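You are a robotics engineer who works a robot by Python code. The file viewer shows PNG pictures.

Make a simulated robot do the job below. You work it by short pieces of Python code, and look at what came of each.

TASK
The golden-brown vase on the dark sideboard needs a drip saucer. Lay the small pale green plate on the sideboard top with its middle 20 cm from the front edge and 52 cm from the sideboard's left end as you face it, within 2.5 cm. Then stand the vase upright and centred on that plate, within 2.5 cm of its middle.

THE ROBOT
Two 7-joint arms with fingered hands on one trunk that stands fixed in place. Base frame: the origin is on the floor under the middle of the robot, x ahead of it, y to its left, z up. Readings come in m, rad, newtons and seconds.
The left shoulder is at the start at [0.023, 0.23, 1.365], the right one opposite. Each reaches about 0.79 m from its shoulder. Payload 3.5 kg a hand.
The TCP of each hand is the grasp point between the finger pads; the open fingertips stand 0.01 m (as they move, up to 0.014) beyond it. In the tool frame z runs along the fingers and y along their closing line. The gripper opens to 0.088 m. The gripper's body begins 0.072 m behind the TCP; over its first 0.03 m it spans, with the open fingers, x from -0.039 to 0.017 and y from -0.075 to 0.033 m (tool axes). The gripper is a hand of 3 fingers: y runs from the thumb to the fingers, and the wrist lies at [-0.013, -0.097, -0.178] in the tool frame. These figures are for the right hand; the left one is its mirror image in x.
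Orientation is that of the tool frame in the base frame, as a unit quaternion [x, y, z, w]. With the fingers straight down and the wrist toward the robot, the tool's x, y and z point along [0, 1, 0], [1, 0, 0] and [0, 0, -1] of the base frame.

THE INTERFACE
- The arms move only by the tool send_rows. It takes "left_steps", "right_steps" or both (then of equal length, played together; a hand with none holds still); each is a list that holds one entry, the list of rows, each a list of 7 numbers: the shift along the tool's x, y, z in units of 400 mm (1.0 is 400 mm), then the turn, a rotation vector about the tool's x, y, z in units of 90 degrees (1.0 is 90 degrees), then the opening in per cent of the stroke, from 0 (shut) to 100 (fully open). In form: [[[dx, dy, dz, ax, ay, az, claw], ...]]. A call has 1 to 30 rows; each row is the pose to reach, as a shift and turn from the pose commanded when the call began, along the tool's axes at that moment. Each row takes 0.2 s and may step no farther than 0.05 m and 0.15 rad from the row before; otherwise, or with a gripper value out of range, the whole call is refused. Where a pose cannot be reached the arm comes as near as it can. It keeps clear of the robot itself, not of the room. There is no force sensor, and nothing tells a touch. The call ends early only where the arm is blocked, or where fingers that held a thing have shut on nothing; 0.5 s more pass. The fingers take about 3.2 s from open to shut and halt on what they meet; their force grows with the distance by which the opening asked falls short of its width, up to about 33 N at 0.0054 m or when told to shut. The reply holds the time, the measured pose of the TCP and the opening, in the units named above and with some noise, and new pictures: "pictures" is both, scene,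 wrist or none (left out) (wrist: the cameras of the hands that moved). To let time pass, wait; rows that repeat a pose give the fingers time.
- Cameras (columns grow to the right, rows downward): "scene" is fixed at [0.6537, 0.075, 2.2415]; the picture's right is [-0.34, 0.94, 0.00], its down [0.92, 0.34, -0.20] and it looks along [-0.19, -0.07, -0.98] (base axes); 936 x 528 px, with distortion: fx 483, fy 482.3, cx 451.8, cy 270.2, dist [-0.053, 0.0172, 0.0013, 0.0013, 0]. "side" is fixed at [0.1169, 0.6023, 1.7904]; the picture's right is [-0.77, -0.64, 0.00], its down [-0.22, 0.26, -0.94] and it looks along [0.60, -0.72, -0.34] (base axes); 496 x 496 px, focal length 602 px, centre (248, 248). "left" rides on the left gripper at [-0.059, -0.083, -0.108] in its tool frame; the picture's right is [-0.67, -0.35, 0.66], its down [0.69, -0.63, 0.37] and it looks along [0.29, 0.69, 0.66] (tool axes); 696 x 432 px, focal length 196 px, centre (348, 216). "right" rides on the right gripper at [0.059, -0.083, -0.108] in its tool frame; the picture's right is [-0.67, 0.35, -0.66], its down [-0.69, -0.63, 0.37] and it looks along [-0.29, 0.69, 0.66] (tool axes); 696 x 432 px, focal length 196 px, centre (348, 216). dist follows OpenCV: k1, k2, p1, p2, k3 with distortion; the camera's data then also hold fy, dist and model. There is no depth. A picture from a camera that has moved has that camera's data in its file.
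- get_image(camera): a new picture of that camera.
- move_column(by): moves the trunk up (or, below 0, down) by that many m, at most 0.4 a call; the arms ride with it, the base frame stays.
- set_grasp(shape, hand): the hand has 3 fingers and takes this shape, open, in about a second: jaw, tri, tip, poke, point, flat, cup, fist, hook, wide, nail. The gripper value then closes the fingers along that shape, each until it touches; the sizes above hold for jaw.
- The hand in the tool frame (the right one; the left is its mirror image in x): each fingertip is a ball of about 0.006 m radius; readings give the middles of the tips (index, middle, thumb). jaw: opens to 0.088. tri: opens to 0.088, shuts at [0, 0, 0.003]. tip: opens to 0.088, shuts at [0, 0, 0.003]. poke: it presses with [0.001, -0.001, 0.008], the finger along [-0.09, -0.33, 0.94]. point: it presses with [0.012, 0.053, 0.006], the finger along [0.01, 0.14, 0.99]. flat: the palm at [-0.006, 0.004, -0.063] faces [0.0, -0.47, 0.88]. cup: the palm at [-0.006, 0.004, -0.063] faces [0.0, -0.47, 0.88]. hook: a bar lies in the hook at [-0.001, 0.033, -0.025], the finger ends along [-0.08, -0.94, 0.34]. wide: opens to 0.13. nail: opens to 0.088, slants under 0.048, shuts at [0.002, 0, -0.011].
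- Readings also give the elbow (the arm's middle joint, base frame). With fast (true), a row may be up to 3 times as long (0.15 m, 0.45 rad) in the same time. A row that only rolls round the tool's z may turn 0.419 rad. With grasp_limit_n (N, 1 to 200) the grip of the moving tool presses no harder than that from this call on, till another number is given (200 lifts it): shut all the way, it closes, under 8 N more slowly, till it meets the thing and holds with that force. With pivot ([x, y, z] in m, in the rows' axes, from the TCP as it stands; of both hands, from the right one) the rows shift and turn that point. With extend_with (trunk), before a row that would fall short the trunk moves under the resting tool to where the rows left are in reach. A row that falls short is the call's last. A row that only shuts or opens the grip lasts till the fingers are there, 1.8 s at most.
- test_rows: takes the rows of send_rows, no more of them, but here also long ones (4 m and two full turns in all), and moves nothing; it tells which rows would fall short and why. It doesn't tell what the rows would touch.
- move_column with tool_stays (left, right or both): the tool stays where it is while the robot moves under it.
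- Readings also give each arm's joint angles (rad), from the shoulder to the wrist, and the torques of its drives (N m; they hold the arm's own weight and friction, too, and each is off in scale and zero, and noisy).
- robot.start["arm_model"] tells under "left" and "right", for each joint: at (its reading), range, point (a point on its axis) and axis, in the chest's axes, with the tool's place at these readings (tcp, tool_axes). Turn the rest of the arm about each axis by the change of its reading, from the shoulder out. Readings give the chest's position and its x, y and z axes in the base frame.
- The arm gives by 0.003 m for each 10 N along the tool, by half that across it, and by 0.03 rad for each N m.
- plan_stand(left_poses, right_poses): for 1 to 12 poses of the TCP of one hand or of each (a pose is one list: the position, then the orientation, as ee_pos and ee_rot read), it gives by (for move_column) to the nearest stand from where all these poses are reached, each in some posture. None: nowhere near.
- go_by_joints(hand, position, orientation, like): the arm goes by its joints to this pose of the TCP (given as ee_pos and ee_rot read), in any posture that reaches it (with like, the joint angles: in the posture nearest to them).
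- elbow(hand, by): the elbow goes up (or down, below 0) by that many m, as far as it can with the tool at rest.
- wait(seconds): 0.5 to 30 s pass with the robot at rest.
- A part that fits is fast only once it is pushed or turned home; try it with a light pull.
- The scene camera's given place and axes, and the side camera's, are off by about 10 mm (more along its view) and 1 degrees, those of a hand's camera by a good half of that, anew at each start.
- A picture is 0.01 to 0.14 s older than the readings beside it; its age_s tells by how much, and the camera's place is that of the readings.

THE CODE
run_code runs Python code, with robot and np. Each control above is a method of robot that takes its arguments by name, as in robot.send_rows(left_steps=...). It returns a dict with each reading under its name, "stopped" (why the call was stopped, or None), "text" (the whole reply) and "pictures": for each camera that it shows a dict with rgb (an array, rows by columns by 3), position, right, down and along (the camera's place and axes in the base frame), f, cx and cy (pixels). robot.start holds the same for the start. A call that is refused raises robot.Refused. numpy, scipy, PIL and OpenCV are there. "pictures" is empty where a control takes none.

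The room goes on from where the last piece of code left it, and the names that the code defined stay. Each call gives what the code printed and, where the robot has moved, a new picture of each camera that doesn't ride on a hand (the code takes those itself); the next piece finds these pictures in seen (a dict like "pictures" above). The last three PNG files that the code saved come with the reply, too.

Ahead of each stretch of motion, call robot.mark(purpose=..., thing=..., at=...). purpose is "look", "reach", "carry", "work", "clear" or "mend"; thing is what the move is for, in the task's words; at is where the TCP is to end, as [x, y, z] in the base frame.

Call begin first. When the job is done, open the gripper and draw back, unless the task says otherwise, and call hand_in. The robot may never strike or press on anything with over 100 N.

Request:
begin()

```text
The code runs in /workdir/runs/start0.
time: 0.0
left_ee_pos: [0.329, 0.0923, 1.5938]
left_ee_rot: [0.707, 0.707, 0.0, 0.0]
left_opening: 0.0875
left_shape: jaw
left_fingertips: [[-0.0051, 0.0485, 0.0019], [0.0088, 0.0499, 0.0026], [-0.0003, -0.0497, 0.0007]]
left_joint angles: [2.578, 1.011, -1.393, 1.468, -1.998, 2.265, -2.894]
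left_joint torques: [6.95, 0.69, 2.64, -3.36, -0.28, -0.31, -0.06]
left_elbow: [0.152, 0.3352, 1.6163]
right_ee_pos: [0.3523, -0.2045, 1.5888]
right_ee_rot: [0.706, 0.708, 0.001, 0.0]
right_opening: 0.0876
right_shape: jaw
right_fingertips: [[0.0053, 0.049, 0.0024], [-0.0094, 0.0501, 0.0037], [0.0, -0.0503, 0.001]]
right_joint angles: [2.491, 1.265, -1.381, 1.527, 2.742, -2.299, 1.693]
right_joint torques: [7.39, -1.82, 3.29, -3.08, -0.25, 0.07, 0.01]
right_elbow: [0.1408, -0.4035, 1.5813]
trunk travel left (down, up): [-0.403, 0.051]
chest position: [-0.0254, -0.0006, 1.3304]
chest axes: [[1.0, 0.0, -0.0091], [0.0, 1.0, 0.0004], [0.0091, -0.0004, 1.0]]
at 0 s; pictures: scene, side
```

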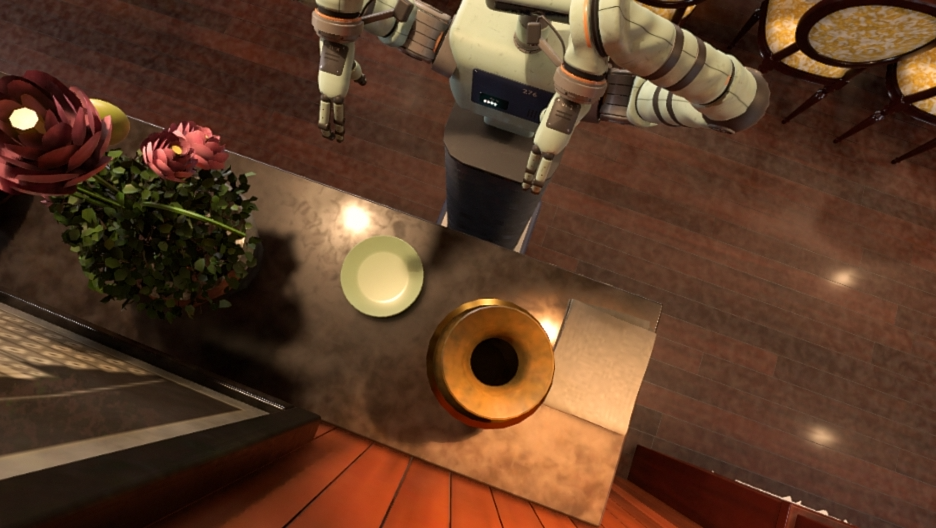

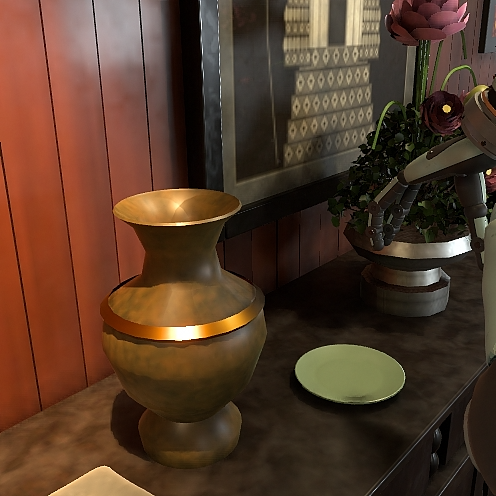

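```python
import cv2, json
from PIL import Image
print({k:v for k,v in robot.start.items() if k not in('pictures','text')})
P={}
for c in ['scene','side','left','right']:
    r=robot.get_image(camera=c)
    P[c]=r['pictures'][c]
    print(c,{k:v for k,v in P[c].items() if k!='rgb'})
Image.fromarray(P['left']['rgb']).resize((1392,864),Image.LANCZOS).save('left.png')
Image.fromarray(P['right']['rgb']).resize((1392,864),Image.LANCZOS).save('right.png')
Image.fromarray(P['scene']['rgb']).resize((1872,1056),Image.LANCZOS).save('scene.png')
```

```text
{'stopped': None, 'time': 0.0, 'left_ee_pos': [0.329, 0.0923, 1.5938], 'left_ee_rot': [0.707, 0.707, 0.0, 0.0], 'left_opening': 0.0875, 'left_shape': 'jaw', 'left_fingertips': [[-0.0051, 0.0485, 0.0019], [0.0088, 0.0499, 0.0026], [-0.0003, -0.0497, 0.0007]], 'left_joint angles': [2.578, 1.011, -1.393, 1.468, -1.998, 2.265, -2.894], 'left_joint torques': [6.95, 0.69, 2.64, -3.36, -0.28, -0.31, -0.06], 'left_elbow': [0.152, 0.3352, 1.6163], 'right_ee_pos': [0.3523, -0.2045, 1.5888], 'right_ee_rot': [0.706, 0.708, 0.001, 0.0], 'right_opening': 0.0876, 'right_shape': 'jaw', 'right_fingertips': [[0.0053, 0.049, 0.0024], [-0.0094, 0.0501, 0.0037], [0.0, -0.0503, 0.001]], 'right_joint angles': [2.491, 1.265, -1.381, 1.527, 2.742, -2.299, 1.693], 'right_joint torques': [7.39, -1.82, 3.29, -3.08, -0.25, 0.07, 0.01], 'right_elbow': [0.1408, -0.4035, 1.5813], 'trunk travel left (down, up)': [-0.403, 0.051], 'chest position': [-0.0254, -0.0006, 1.3304], 'chest axes': [[1.0, 0.0, -0.0091], [0.0, 1.0, 0.0004], [0.0091, -0.0004, 1.0]], 'arm_model': {'left': {'at': [2.57855, 1.00967, -1.39242, 1.46765, -1.99823, 2.26579, -2.89323], 'range': [[-1.15192, 2.96706], [-0.40143, 2.56563], [-2.56563, 2.56563], [0.03491, 2.51327], [-2.86234, 2.86234],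 [-2.86234, 2.86234], [-3.00197, 3.00197]], 'point': [[0.0385, 0.1735, 0.0011], [0.0491, 0.2301, 0.0362], [0.0856, 0.2692, 0.109], [0.1763, 0.3345, 0.29], [0.2086, 0.2717, 0.355], [0.2538, 0.1061, 0.4462], [0.2873, 0.1061, 0.4026]], 'axis': [[0.0003, -0.9555, -0.2951], [-0.8462, -0.1575, 0.5091], [-0.404, -0.4333, -0.8056], [0.8944, -0.0023, -0.4473], [-0.2325, 0.8519, -0.4693], [-0.1362, 0.8397, 0.5258], [-0.6096, 0.0005, 0.7928]], 'slides': [False, False, False, False, False, False, False], 'tcp': [0.3524, 0.0933, 0.2693], 'tool_axes': [[0.0, 1.0, -0.0006], [1.0, 0.0001, 0.0097], [0.0097, -0.0006, -1.0]]}, 'right': {'at': [2.49076, 1.26501, -1.38125, 1.52751, 2.74261, -2.29877, 1.69262], 'range': [[-1.15192, 2.96706], [-0.40143, 2.56563], [-2.56563, 2.56563], [0.03491, 2.51327], [-2.86234, 2.86234], [-2.86234, 2.86234], [-3.00197, 3.00197]], 'point': [[0.0385, -0.1725, 0.0012], [0.0505, -0.2293, 0.0354], [0.0816, -0.2881, 0.0965], [0.164, -0.4035, 0.2552], [0.2058, -0.3565, 0.3277], [0.2745, -0.2148, 0.4416], [0.308, -0.2148, 0.398]], 'axis': [[-0.0003, -0.9552, 0.2959], [0.7962, -0.1793, -0.5778], [0.3442, -0.6512, 0.6764], [-0.8757, 0.0372, 0.4815], [0.3533, 0.7291, 0.5862], [0.9862, 0.1051, 0.1282], [0.6101, 0.0003, -0.7923]], 'slides': [False, False, False, False, False, False, False], 'tcp': [0.3732, -0.202, 0.2648], 'tool_axes': [[0.0001, 1.0, 0.0005], [1.0, -0.0001, 0.0105], [0.0105, 0.0005, -0.9999]]}}}
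scene {'position': array([0.6537, 0.075 , 2.2415]), 'right': array([-0.3429,  0.9394,  0.    ]), 'down': array([ 0.9205,  0.336 , -0.1993]), 'along': array([-0.1872, -0.0683, -0.9799]), 'f': 483.0, 'cx': 451.8, 'cy': 270.2, 'fy': 482.3, 'dist': array([-0.053 ,  0.0172,  0.0013,  0.0013,  0.    ]), 'model': 'radial', 'age_s': 0.114}
side {'position': array([0.1169, 0.6023, 1.7904]), 'right': array([-0.7652, -0.6437,  0.    ]), 'down': array([-0.222 ,  0.264 , -0.9386]), 'along': array([ 0.6042, -0.7183, -0.3449]), 'f': 601.7, 'cx': 248.0, 'cy': 248.0, 'age_s': 0.107}
left {'position': array([0.2478, 0.0329, 1.7037]), 'right': array([-0.3485, -0.6705, -0.655 ]), 'down': array([-0.6299,  0.685 , -0.366 ]), 'along': array([ 0.6941,  0.285 , -0.661 ]), 'f': 195.5, 'cx': 348.0, 'cy': 216.0, 'age_s': 0.121}
right {'position': array([ 0.2672, -0.1442,  1.6953]), 'right': array([ 0.3488, -0.6714,  0.6538]), 'down': array([-0.6294, -0.6847, -0.3674]), 'along': array([ 0.6944, -0.2834, -0.6614]), 'f': 195.5, 'cx': 348.0, 'cy': 216.0, 'age_s': 0.119}
at 0 s; pictures: left.png, right.png, scene.png
```

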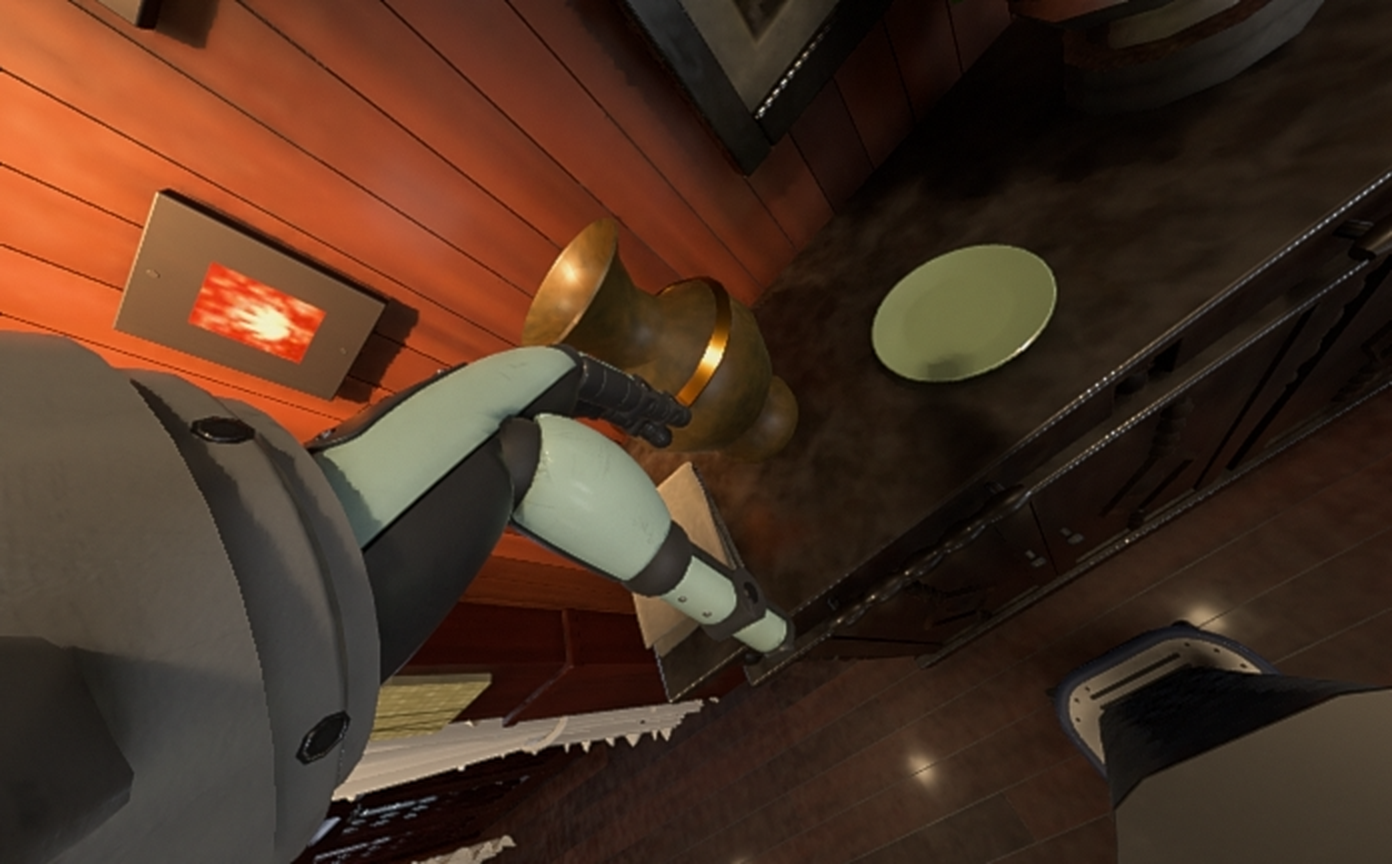

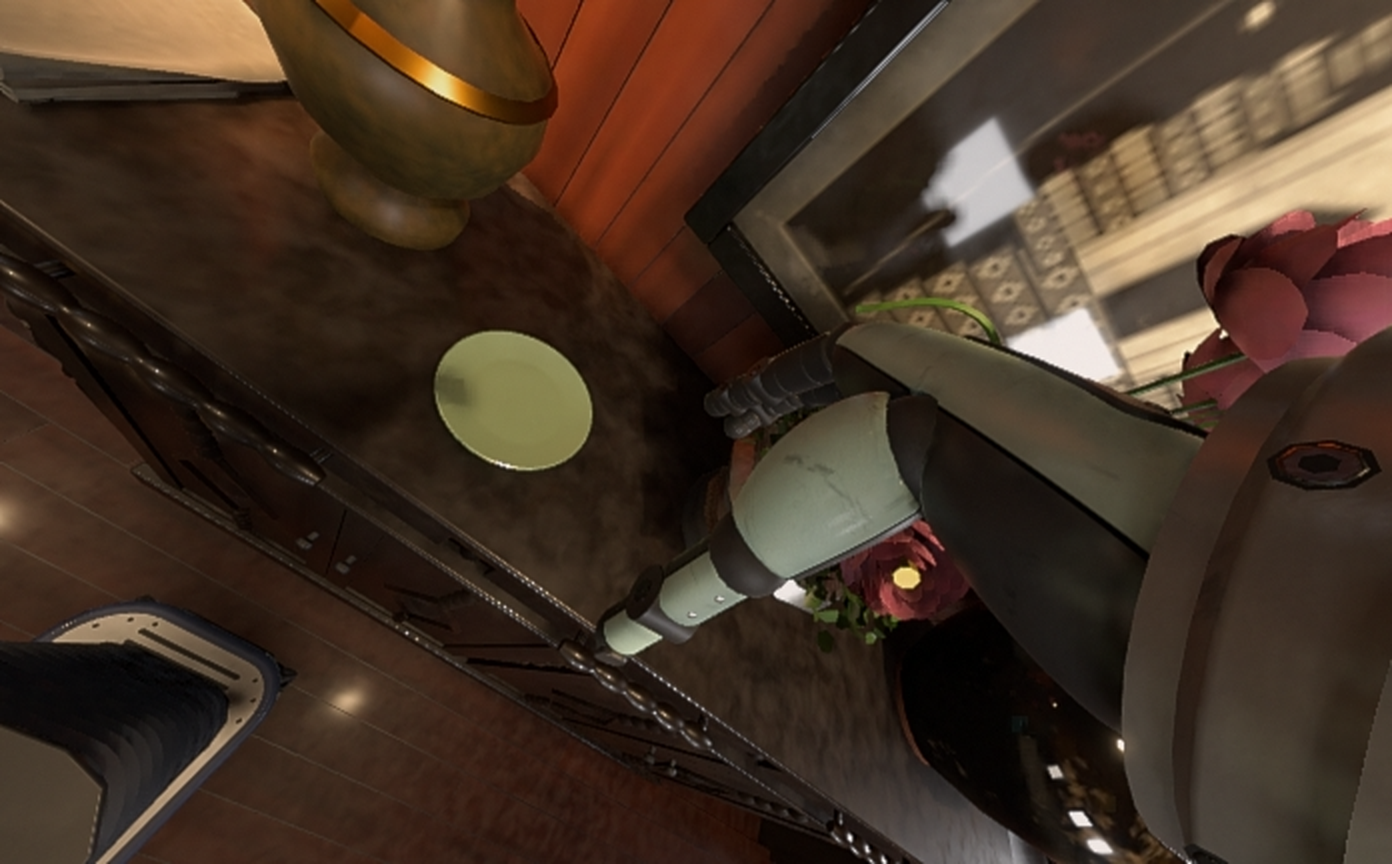

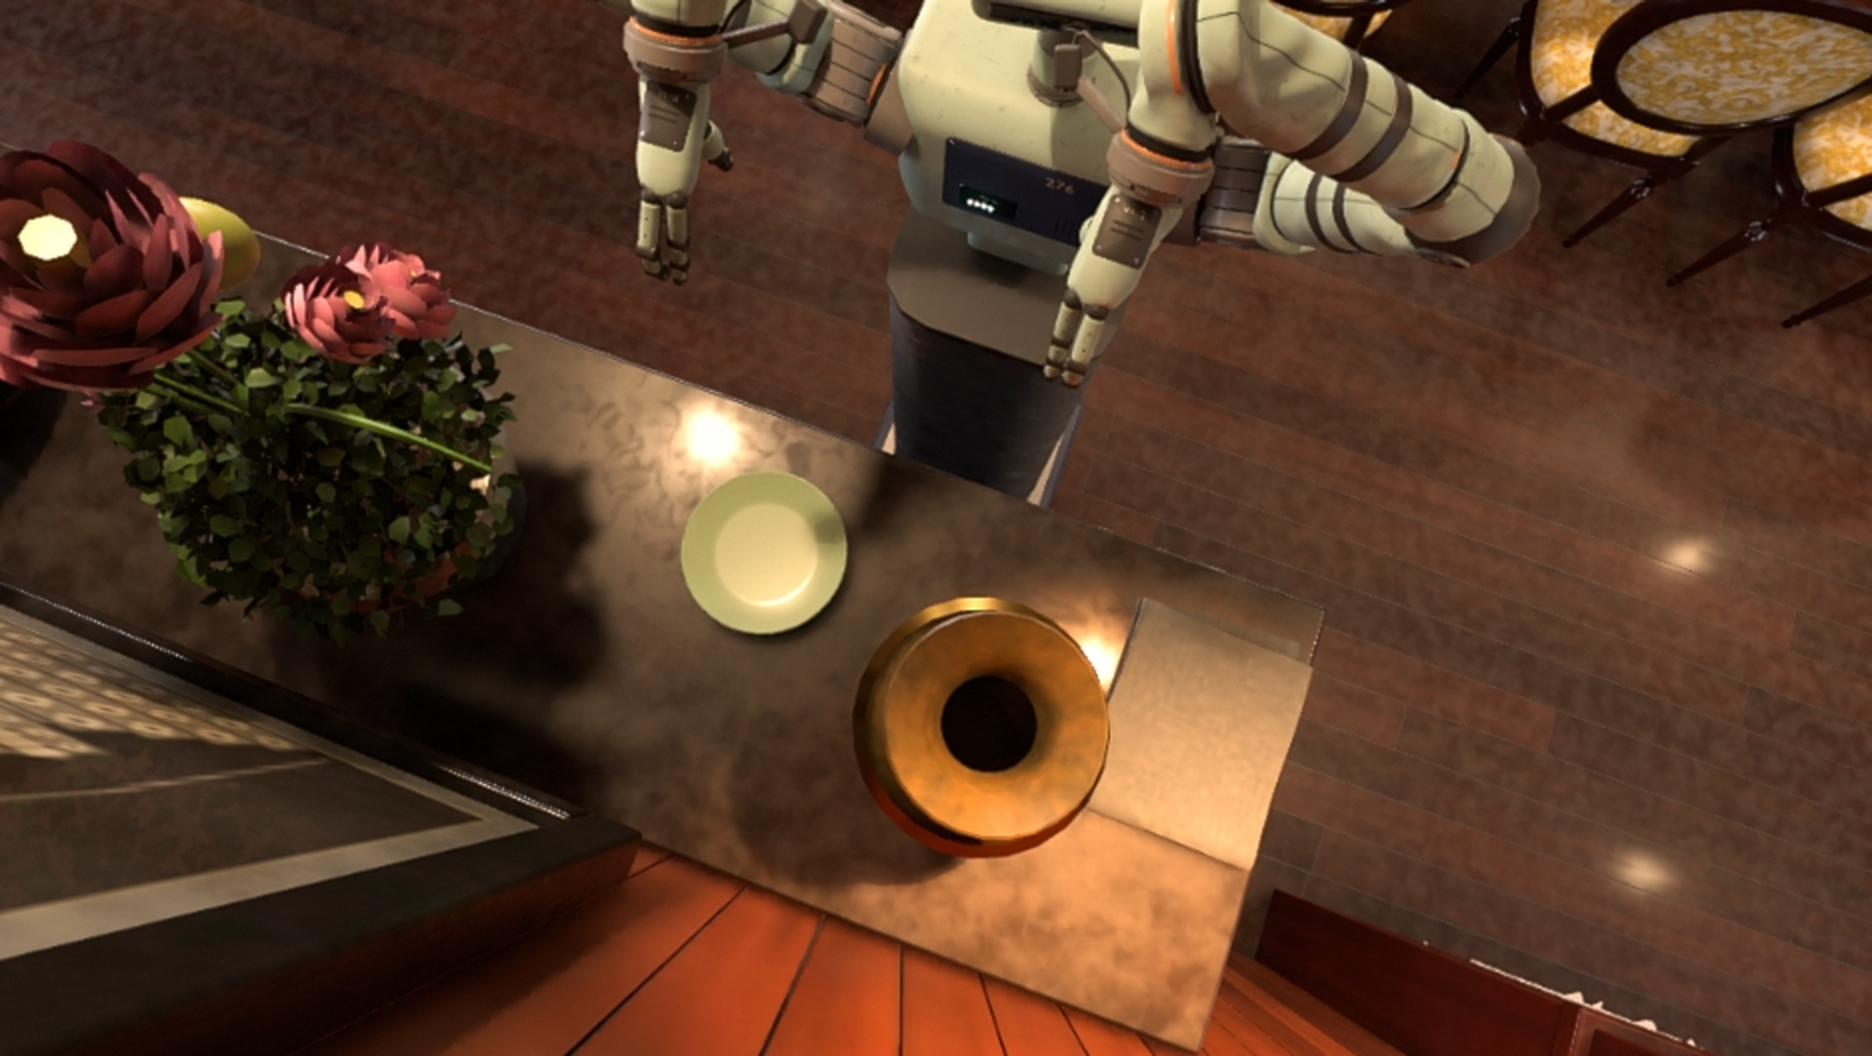

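```python
from scipy.spatial.transform import Rotation as Rot
from scipy.optimize import least_squares
def camR(c): return np.array([c['right'],c['down'],c['along']],float)
def proj(c,X):
    X=np.atleast_2d(X).astype(float)
    Y=(X-np.array(c['position']))@camR(c).T
    x=Y[:,0]/Y[:,2];y=Y[:,1]/Y[:,2]
    if 'dist' in c:
        k1,k2,p1,p2,k3=c['dist'];r2=x*x+y*y;s=1+k1*r2+k2*r2**2+k3*r2**3
        x,y=x*s+2*p1*x*y+p2*(r2+2*x*x),y*s+p1*(r2+2*y*y)+2*p2*x*y
    return np.c_[c['f']*x+c['cx'],c.get('fy',c['f'])*y+c['cy']]
def ray(c,uv):
    uv=np.atleast_2d(uv).astype(float)
    K=np.array([[c['f'],0,c['cx']],[0,c.get('fy',c['f']),c['cy']],[0,0,1]])
    n=cv2.undistortPoints(uv.reshape(-1,1,2),K,np.array(c.get('dist',np.zeros(5)),float)).reshape(-1,2)
    d=np.c_[n,np.ones(len(n))]@camR(c)
    return d/np.linalg.norm(d,axis=1)[:,None]
def onz(c,uv,z):
    d=ray(c,uv);p=np.array(c['position'])
    return p+d*((z-p[2])/d[:,2])[:,None]
def tri(*a):
    A=np.zeros((3,3));b=np.zeros(3);L=[]
    for c,uv in a:
        d=ray(c,uv)[0];M=np.eye(3)-np.outer(d,d);A+=M;b+=M@c['position'];L.append((M,np.array(c['position'])))
    X=np.linalg.solve(A,b)
    return X,[float(np.linalg.norm(M@(X-p))) for M,p in L]
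def crop(c,box,s,name,gamma=1.0,pts=None):
    im=c['rgb']
    if gamma!=1: im=(255*(im/255.)**gamma).astype(np.uint8)
    x0,y0,x1,y1=box
    o=cv2.resize(im[y0:y1,x0:x1],None,fx=s,fy=s,interpolation=cv2.INTER_CUBIC)
    o=np.ascontiguousarray(o)
    if pts is not None:
        for u,v in pts:
            if np.isfinite(u) and abs(u)<1e4 and abs(v)<1e4: cv2.circle(o,(int(round((u-x0+.5)*s-.5)),int(round((v-y0+.5)*s-.5))),1,(0,255,255),-1)
    Image.fromarray(o).save(name)
crop(P['side'],(0,150,496,496),3,'a.png',0.7)
crop(P['scene'],(300,190,700,528),4,'b.png',0.8)
print(tri((P['scene'],(382,276.3)),(P['side'],(350,373)),(P['left'],(482,156)),(P['right'],(256.5,200))))
print(tri((P['scene'],(498,362)),(P['side'],(177,207))))
```

```text
(array([ 0.52210984, -0.11855117,  1.28614328]), [0.009131044904945618, 0.004925980759405541, 0.009916765841674544, 0.012267558668034521])
(array([0.62499357, 0.1297607 , 1.58930089]), [0.00019369811255148085, 0.00019369811255136015])
at 0 s; pictures: a.png, b.png
```

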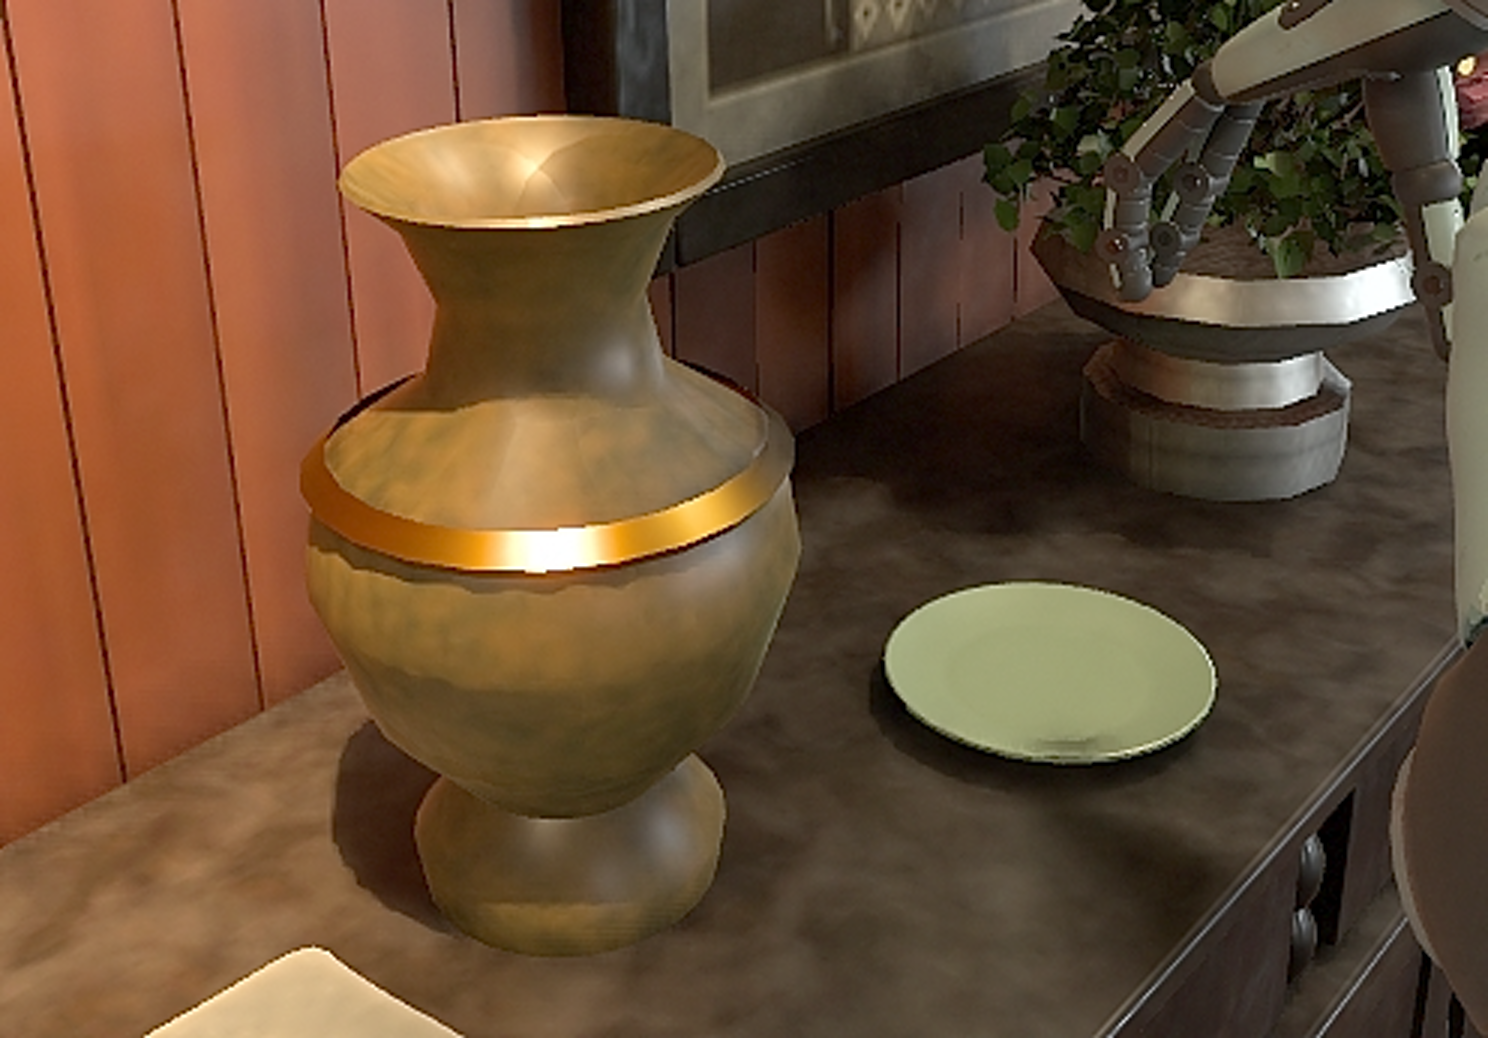

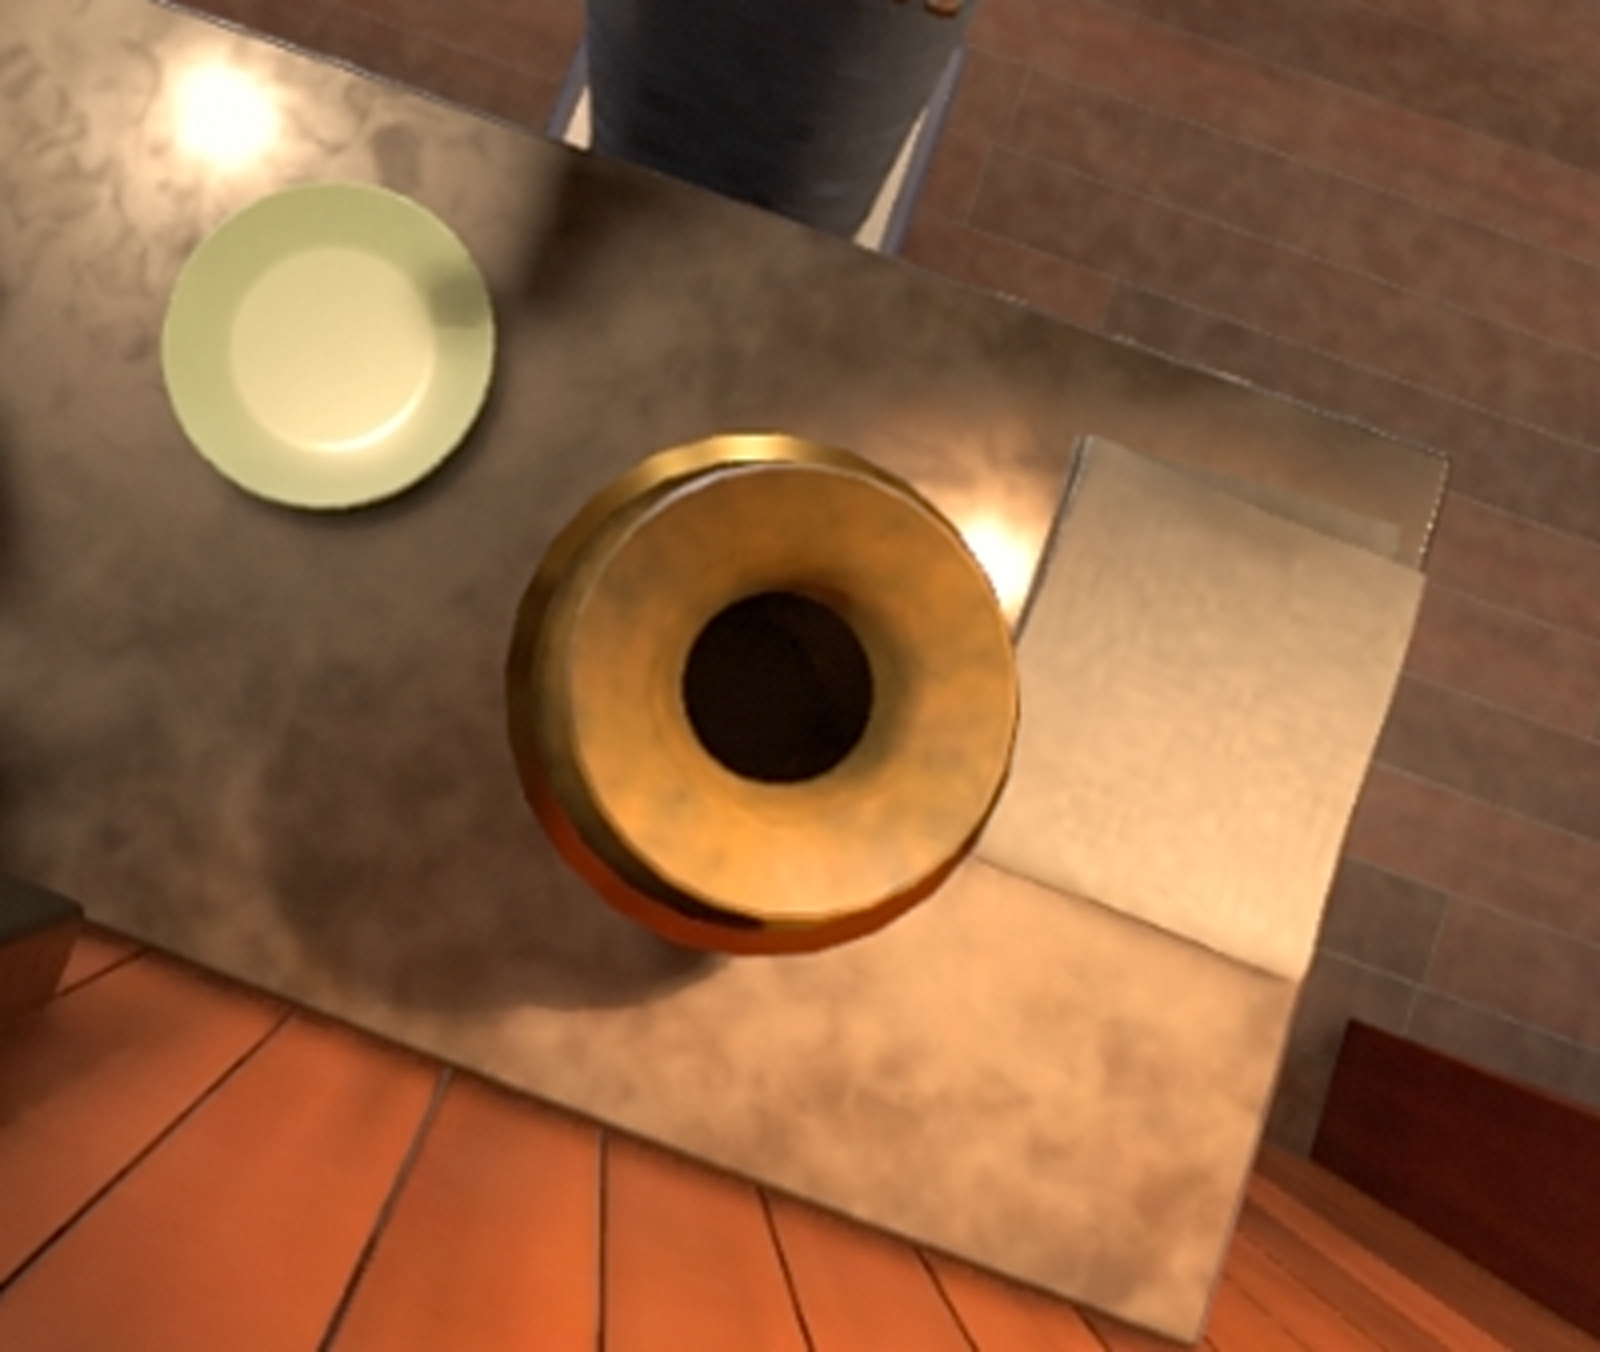

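```python
S=P['scene']
def b2s(u,v): return ((u+.5)/4-.5+300,(v+.5)/4-.5+190)
for z in (1.26,1.27,1.28):
    print(z,onz(S,[b2s(1450,456),b2s(1197,1346),b2s(160,0),b2s(880,253),b2s(85,920)],z).round(3).tolist())
    print('plate',onz(S,[b2s(329,346),b2s(162,346),b2s(496,346)],z+.018).round(3).tolist())
# average several frames
def avg(c,n=6):
    L=[robot.get_image(camera=c)['pictures'][c] for _ in range(n)]
    o=dict(L[-1]);o['rgb']=np.mean([l['rgb'].astype(float) for l in L],0).round().astype(np.uint8)
    for k in ('position','right','down','along'): o[k]=np.mean([l[k] for l in L],0)
    return o
P0={c:avg(c) for c in P}
crop(P0['left'],(240,90,560,370),5,'a.png',0.6)
crop(P0['right'],(0,0,380,340),4,'b.png',0.6)
def tips(r,h):
    R=Rot.from_quat(r[h+'_ee_rot']);return R.apply(r[h+'_fingertips'])+r[h+'_ee_pos']
T=np.r_[tips(robot.start,'left'),tips(robot.start,'right')]
print(proj(S,T),proj(P['side'],T))
crop(P0['scene'],(290,40,580,210),5,'c.png',0.7,proj(S,T))
```

```text
1.26 [[0.383, 0.438, 1.26], [0.837, 0.439, 1.26], [0.382, -0.282, 1.26], [0.383, 0.127, 1.26], [0.836, -0.133, 1.26]]
plate [[0.53, -0.122, 1.278], [0.559, -0.202, 1.278], [0.501, -0.042, 1.278]]
1.27 [[0.386, 0.434, 1.27], [0.835, 0.435, 1.27], [0.385, -0.278, 1.27], [0.386, 0.127, 1.27], [0.835, -0.13, 1.27]]
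plate [[0.531, -0.12, 1.288], [0.56, -0.199, 1.288], [0.502, -0.04, 1.288]]
1.28 [[0.389, 0.43, 1.28], [0.833, 0.431, 1.28], [0.388, -0.275, 1.28], [0.388, 0.126, 1.28], [0.833, -0.128, 1.28]]
plate [[0.533, -0.117, 1.298], [0.561, -0.196, 1.298], [0.504, -0.039, 1.298]]
[[526.21620804 185.81073421]
 [535.08650496 190.0245736 ]
 [550.19704447 127.66835663]
 [336.21252439 139.24576217]
 [327.05967586 137.28308405]
 [358.39296788  81.42672891]] [[381.44205136 240.3994057 ]
 [373.19523656 244.40047925]
 [478.65454648 264.28018879]
 [467.42344011 186.71685768]
 [470.55503418 185.4812611 ]
 [546.5623844  197.50222331]]
at 0 s; pictures: a.png, b.png, c.png
```

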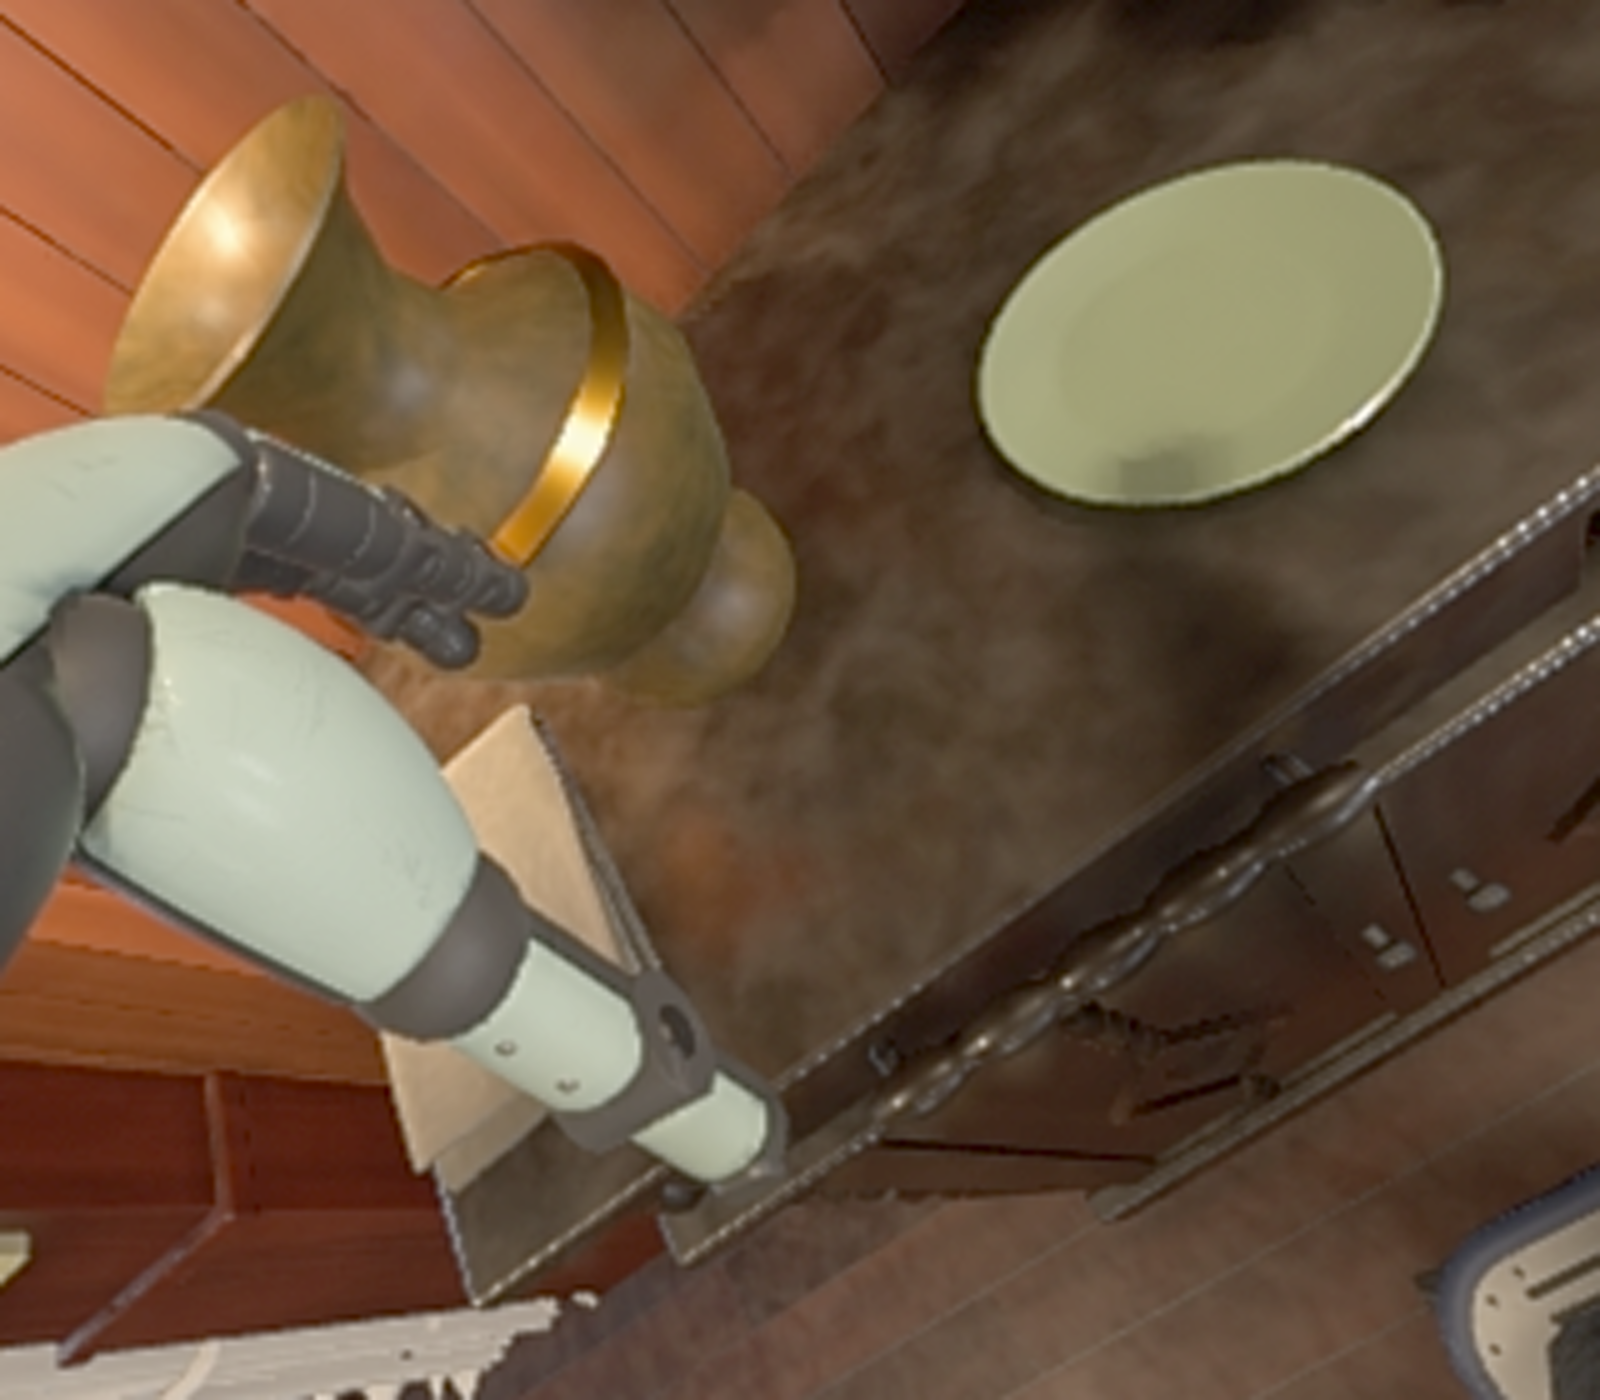

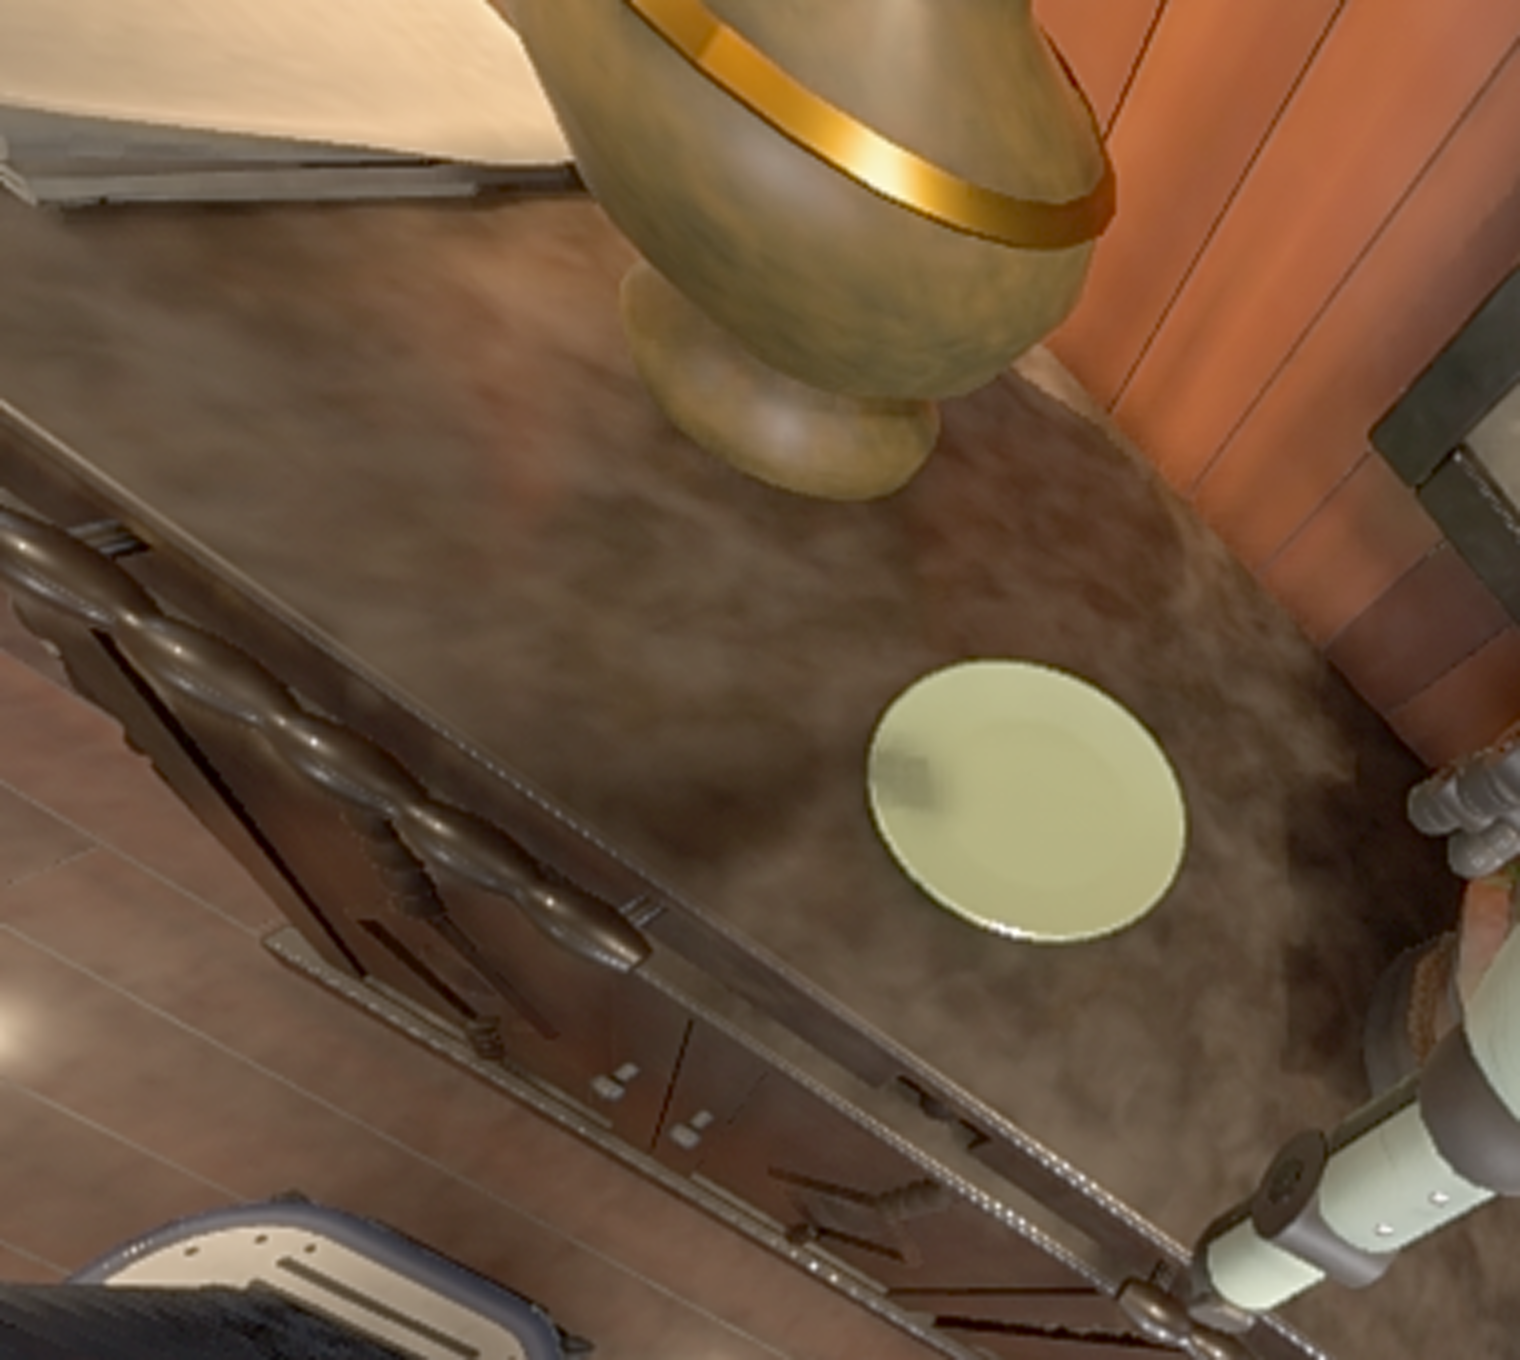

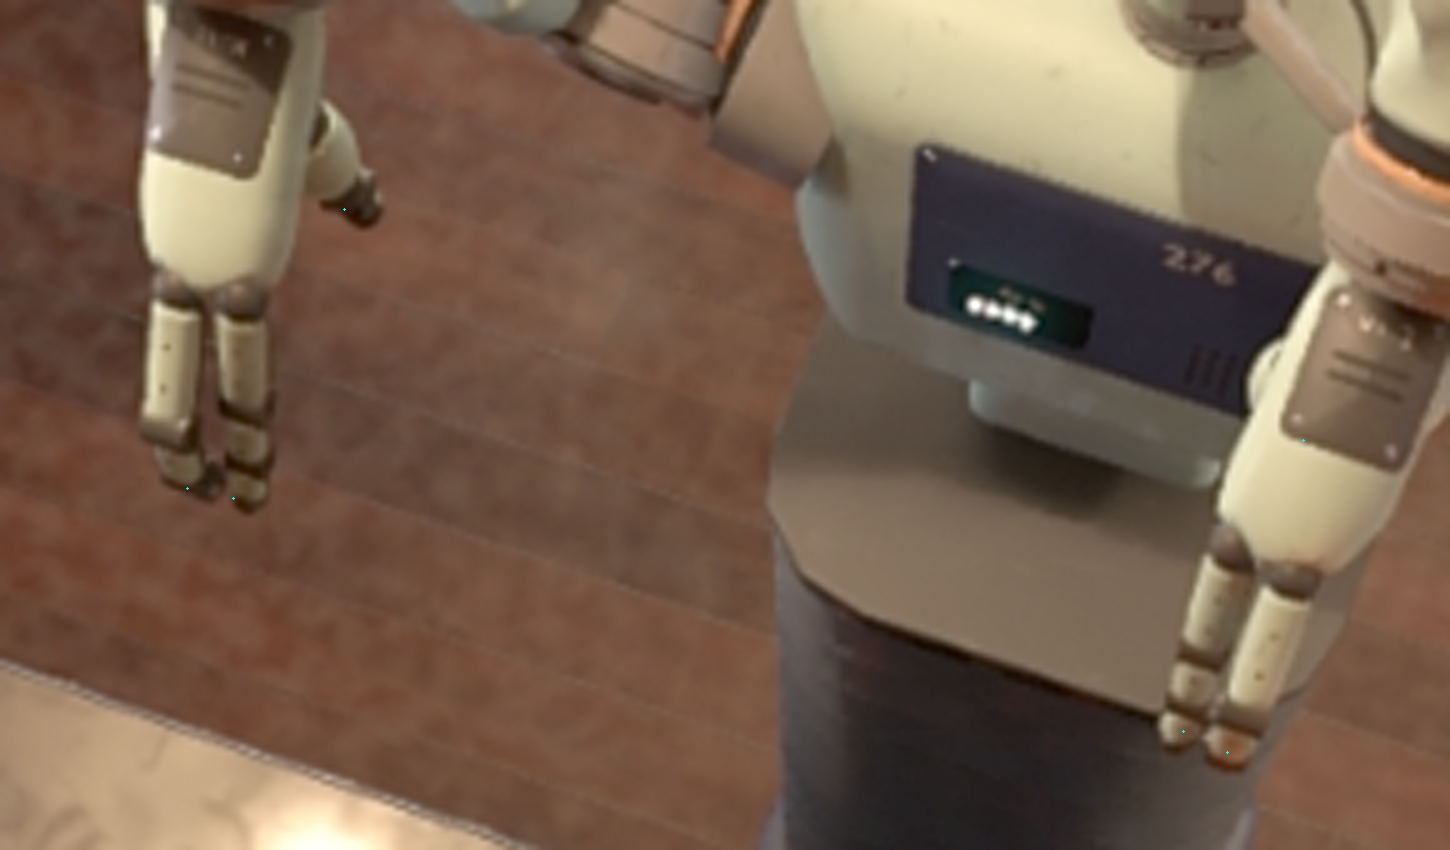

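```python
from scipy.ndimage import map_coordinates
def plate_edge(c,uv,rmax=75,n=48):
    im=c['rgb'].astype(float); g=im[...,1]-0.75*im[...,0]
    out=[]
    g0=np.median(g[int(uv[1])-3:int(uv[1])+4,int(uv[0])-3:int(uv[0])+4])
    for a in np.linspace(0,2*np.pi,n,endpoint=False):
        r=np.arange(12,rmax,0.2)
        v=map_coordinates(g,[uv[1]+r*np.sin(a),uv[0]+r*np.cos(a)],order=1)
        d=v[:-8]-v[8:];i=np.argmax(d)
        w=np.clip(d[max(0,i-8):i+9]-0.5*d[i],0,None);rr=(w*r[4:-4][max(0,i-8):i+9]).sum()/w.sum()
        out.append((uv[0]+rr*np.cos(a),uv[1]+rr*np.sin(a)))
    return np.array(out)
PE={'scene':plate_edge(P0['scene'],(382,276.3),48),'side':plate_edge(P0['side'],(350,373),62),'left':plate_edge(P0['left'],(482,156),55),'right':plate_edge(P0['right'],(256.5,200),48)}
def cv_(pts,x0,y0,s): return (np.array(pts,float)+.5)/s-.5+[x0,y0]
sc=lambda p:cv_(p,300,190,4); sd=lambda p:cv_(p,0,150,3); lf=lambda p:cv_(p,240,90,5); rt=lambda p:cv_(p,0,0,4); x2=lambda p:cv_(p,0,0,2)
front={'scene':np.r_[sc([(160,0),(480,112),(880,253),(1230,377),(1450,456)]),x2([(460,302)])],'side':sd([(1052,1030),(1250,838),(1455,643)]),
 'left':np.r_[lf([(480,1302),(850,1031),(1590,484)]),x2([(1385,178)])],'right':rt([(0,404),(500,768),(1100,1203),(1320,1358)])}
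back={'side':sd([(0,848),(125,783),(340,670),(830,415),(1010,320)]),'right':rt([(1110,415),(1325,655),(1420,762)]),'left':lf([(712,278),(793,183),(888,85)]),'scene':sc([(85,920),(600,1125),(1197,1346)])}
leftend={'scene':sc([(1450,456),(1424,560),(1290,1030),(1197,1346)]),'left':lf([(476,1302),(441,1190)])}
vrim={'scene':sc([(568,690),(795,461),(1020,690),(795,922),(635,528),(955,531),(634,853)]),'side':sd([(338,185),(550,115),(726,163),(535,228),(420,127),(660,123),(410,222),(660,207)]),'left':lf([(315,95),(346,130),(300,265),(215,392),(108,380),(160,255),(240,145)])}
tipobs=[('scene',T[0],cv_([(1180,730)],290,40,5)[0]),('scene',T[1],cv_([(1227,750)],290,40,5)[0]),('scene',T[3],cv_([(249,494)],290,40,5)[0]),('scene',T[4],cv_([(205,482)],290,40,5)[0]),('scene',T[5],cv_([(363,208)],290,40,5)[0]),
 ('side',T[1],sd([(1133,284)])[0]),('side',T[0],sd([(1158,270)])[0]),
 ('left',T[0],lf([(503,590)])[0]),('left',T[1],lf([(453,643)])[0]),('right',T[3],rt([(1433,808)])[0]),('right',T[4],rt([(1472,853)])[0])]
for c,X,uv in tipobs: print(c,proj(P0[c],X).round(1),uv.round(1))
names=['scene','side','left','right']
def adj(c,p):
    o=dict(c);R=Rot.from_rotvec(p[3:6])
    o['position']=np.array(c['position'])+p[:3]
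    for k in('right','down','along'):o[k]=R.apply(c[k])
    return o
def line_res(c,uv,A,d):
    n=np.cross(np.array(A)-c['position'],d);n/=np.linalg.norm(n)
    return ray(c,uv)@n*c['f']
th=np.linspace(0,2*np.pi,361)
def circ(C,r): return np.c_[C[0]+r*np.cos(th),C[1]+r*np.sin(th),np.full(len(th),C[2])]
def circ_res(c,uv,C,r):
    q=proj(c,circ(C,r));i=np.argmin(((uv[:,None]-q[None,:-1])**2).sum(2),1)
    t=q[i+1]-q[i];t/=np.linalg.norm(t,axis=1)[:,None];e=uv-q[i]
    return e[:,0]*t[:,1]-e[:,1]*t[:,0]
def res(p,verbose=False):
    C={n:adj(P0[n],p[6*i:6*i+6]) for i,n in enumerate(names)}
    zt,xf,yl,yaw,dep,px,py,pz,pr,vx,vy,vz,vr=p[24:]
    ex=np.array([np.cos(yaw),np.sin(yaw),0]);ey=np.array([-np.sin(yaw),np.cos(yaw),0]);O=np.array([xf,yl,zt])
    R={}
    R['prior']=p[:24]/np.r_[[.008,.008,.012],[.012]*3,[.009]*3,[.012]*3,[.004]*3,[.007]*3,[.004]*3,[.007]*3]
    for n in names:
        R['pl'+n]=circ_res(C[n],PE[n],(px,py,pz),pr)/1.0
        R['fr'+n]=line_res(C[n],front[n],O,ey)/0.8
        R['bk'+n]=line_res(C[n],back[n],O+dep*ex,ey)/1.0
        if n in leftend:R['le'+n]=line_res(C[n],leftend[n],O,ex)/0.8
        if n in vrim:R['vr'+n]=circ_res(C[n],vrim[n],(vx,vy,vz),vr)/0.8
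    R['tips']=np.concatenate([(proj(C[c],X)[0]-uv)/(1.0 if c in('scene','side') else 1.8) for c,X,uv in tipobs])
    if verbose:
        for k,v in R.items():print(k,np.sqrt((v**2).mean()).round(2),v.mean().round(2))
    return np.concatenate(list(R.values()))
p0=np.r_[np.zeros(24),1.27,.386,.434,0,.45,.525,-.12,1.288,.084,.625,.13,1.589,.075]
sol=least_squares(res,p0,loss='soft_l1',x_scale=0.01)
res(sol.x,True)
cov=np.linalg.inv(sol.jac.T@sol.jac)
print(sol.x[:24].reshape(4,6).round(4))
for k,v,s in zip('zt,xf,yl,yaw,dep,px,py,pz,pr,vx,vy,vz,vr'.split(','),sol.x[24:],np.sqrt(np.diag(cov))[24:]):print(k,round(v,4),round(s,4))
```

```text
scene [[526.2 185.8]] [525.6 185.6]
scene [[535.1 190. ]] [535.  189.6]
scene [[336.2 139.2]] [339.4 138.4]
scene [[327.1 137.3]] [330.6 136. ]
scene [[358.4  81.4]] [362.2  81.2]
side [[373.2 244.4]] [377.3 244.3]
side [[381.4 240.4]] [385.7 239.7]
left [[338.9 212.1]] [340.2 207.6]
left [[329.2 221.6]] [330.2 218.2]
right [[361.5 208.6]] [357.9 201.6]
right [[370.9 219.1]] [367.6 212.9]
prior 0.78 0.02
plscene 0.2 0.16
frscene 0.37 -0.26
bkscene 0.81 0.69
lescene 0.39 0.07
vrscene 0.34 0.16
plside 0.37 -0.04
frside 8.95 6.99
bkside 0.42 -0.25
vrside 1.03 -0.67
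plleft 0.17 -0.12
frleft 0.53 -0.14
bkleft 0.48 -0.33
leleft 0.52 -0.19
vrleft 0.33 -0.09
plright 0.16 -0.08
frright 0.52 -0.41
bkright 0.38 -0.33
tips 0.3 0.03
[[ 0.0052 -0.0034  0.0125  0.007  -0.0011  0.0037]
 [-0.0035 -0.0031  0.0034  0.012  -0.0082  0.0104]
 [-0.0036  0.0008  0.0017  0.0017  0.0005  0.0067]
 [ 0.0023 -0.0066 -0.0042 -0.0123  0.0049 -0.0018]]
zt 1.2606 0.0031
xf 0.3856 0.0025
yl 0.4471 0.0036
yaw 0.002 0.0038
dep 0.458 0.0031
px 0.5332 0.0019
py -0.1225 0.0015
pz 1.2797 0.0025
pr 0.0859 0.0005
vx 0.6296 0.0015
vy 0.1319 0.0014
vz 1.5926 0.0011
vr 0.0767 0.0005
at 0 s; pictures: none, as the robot has not moved
```

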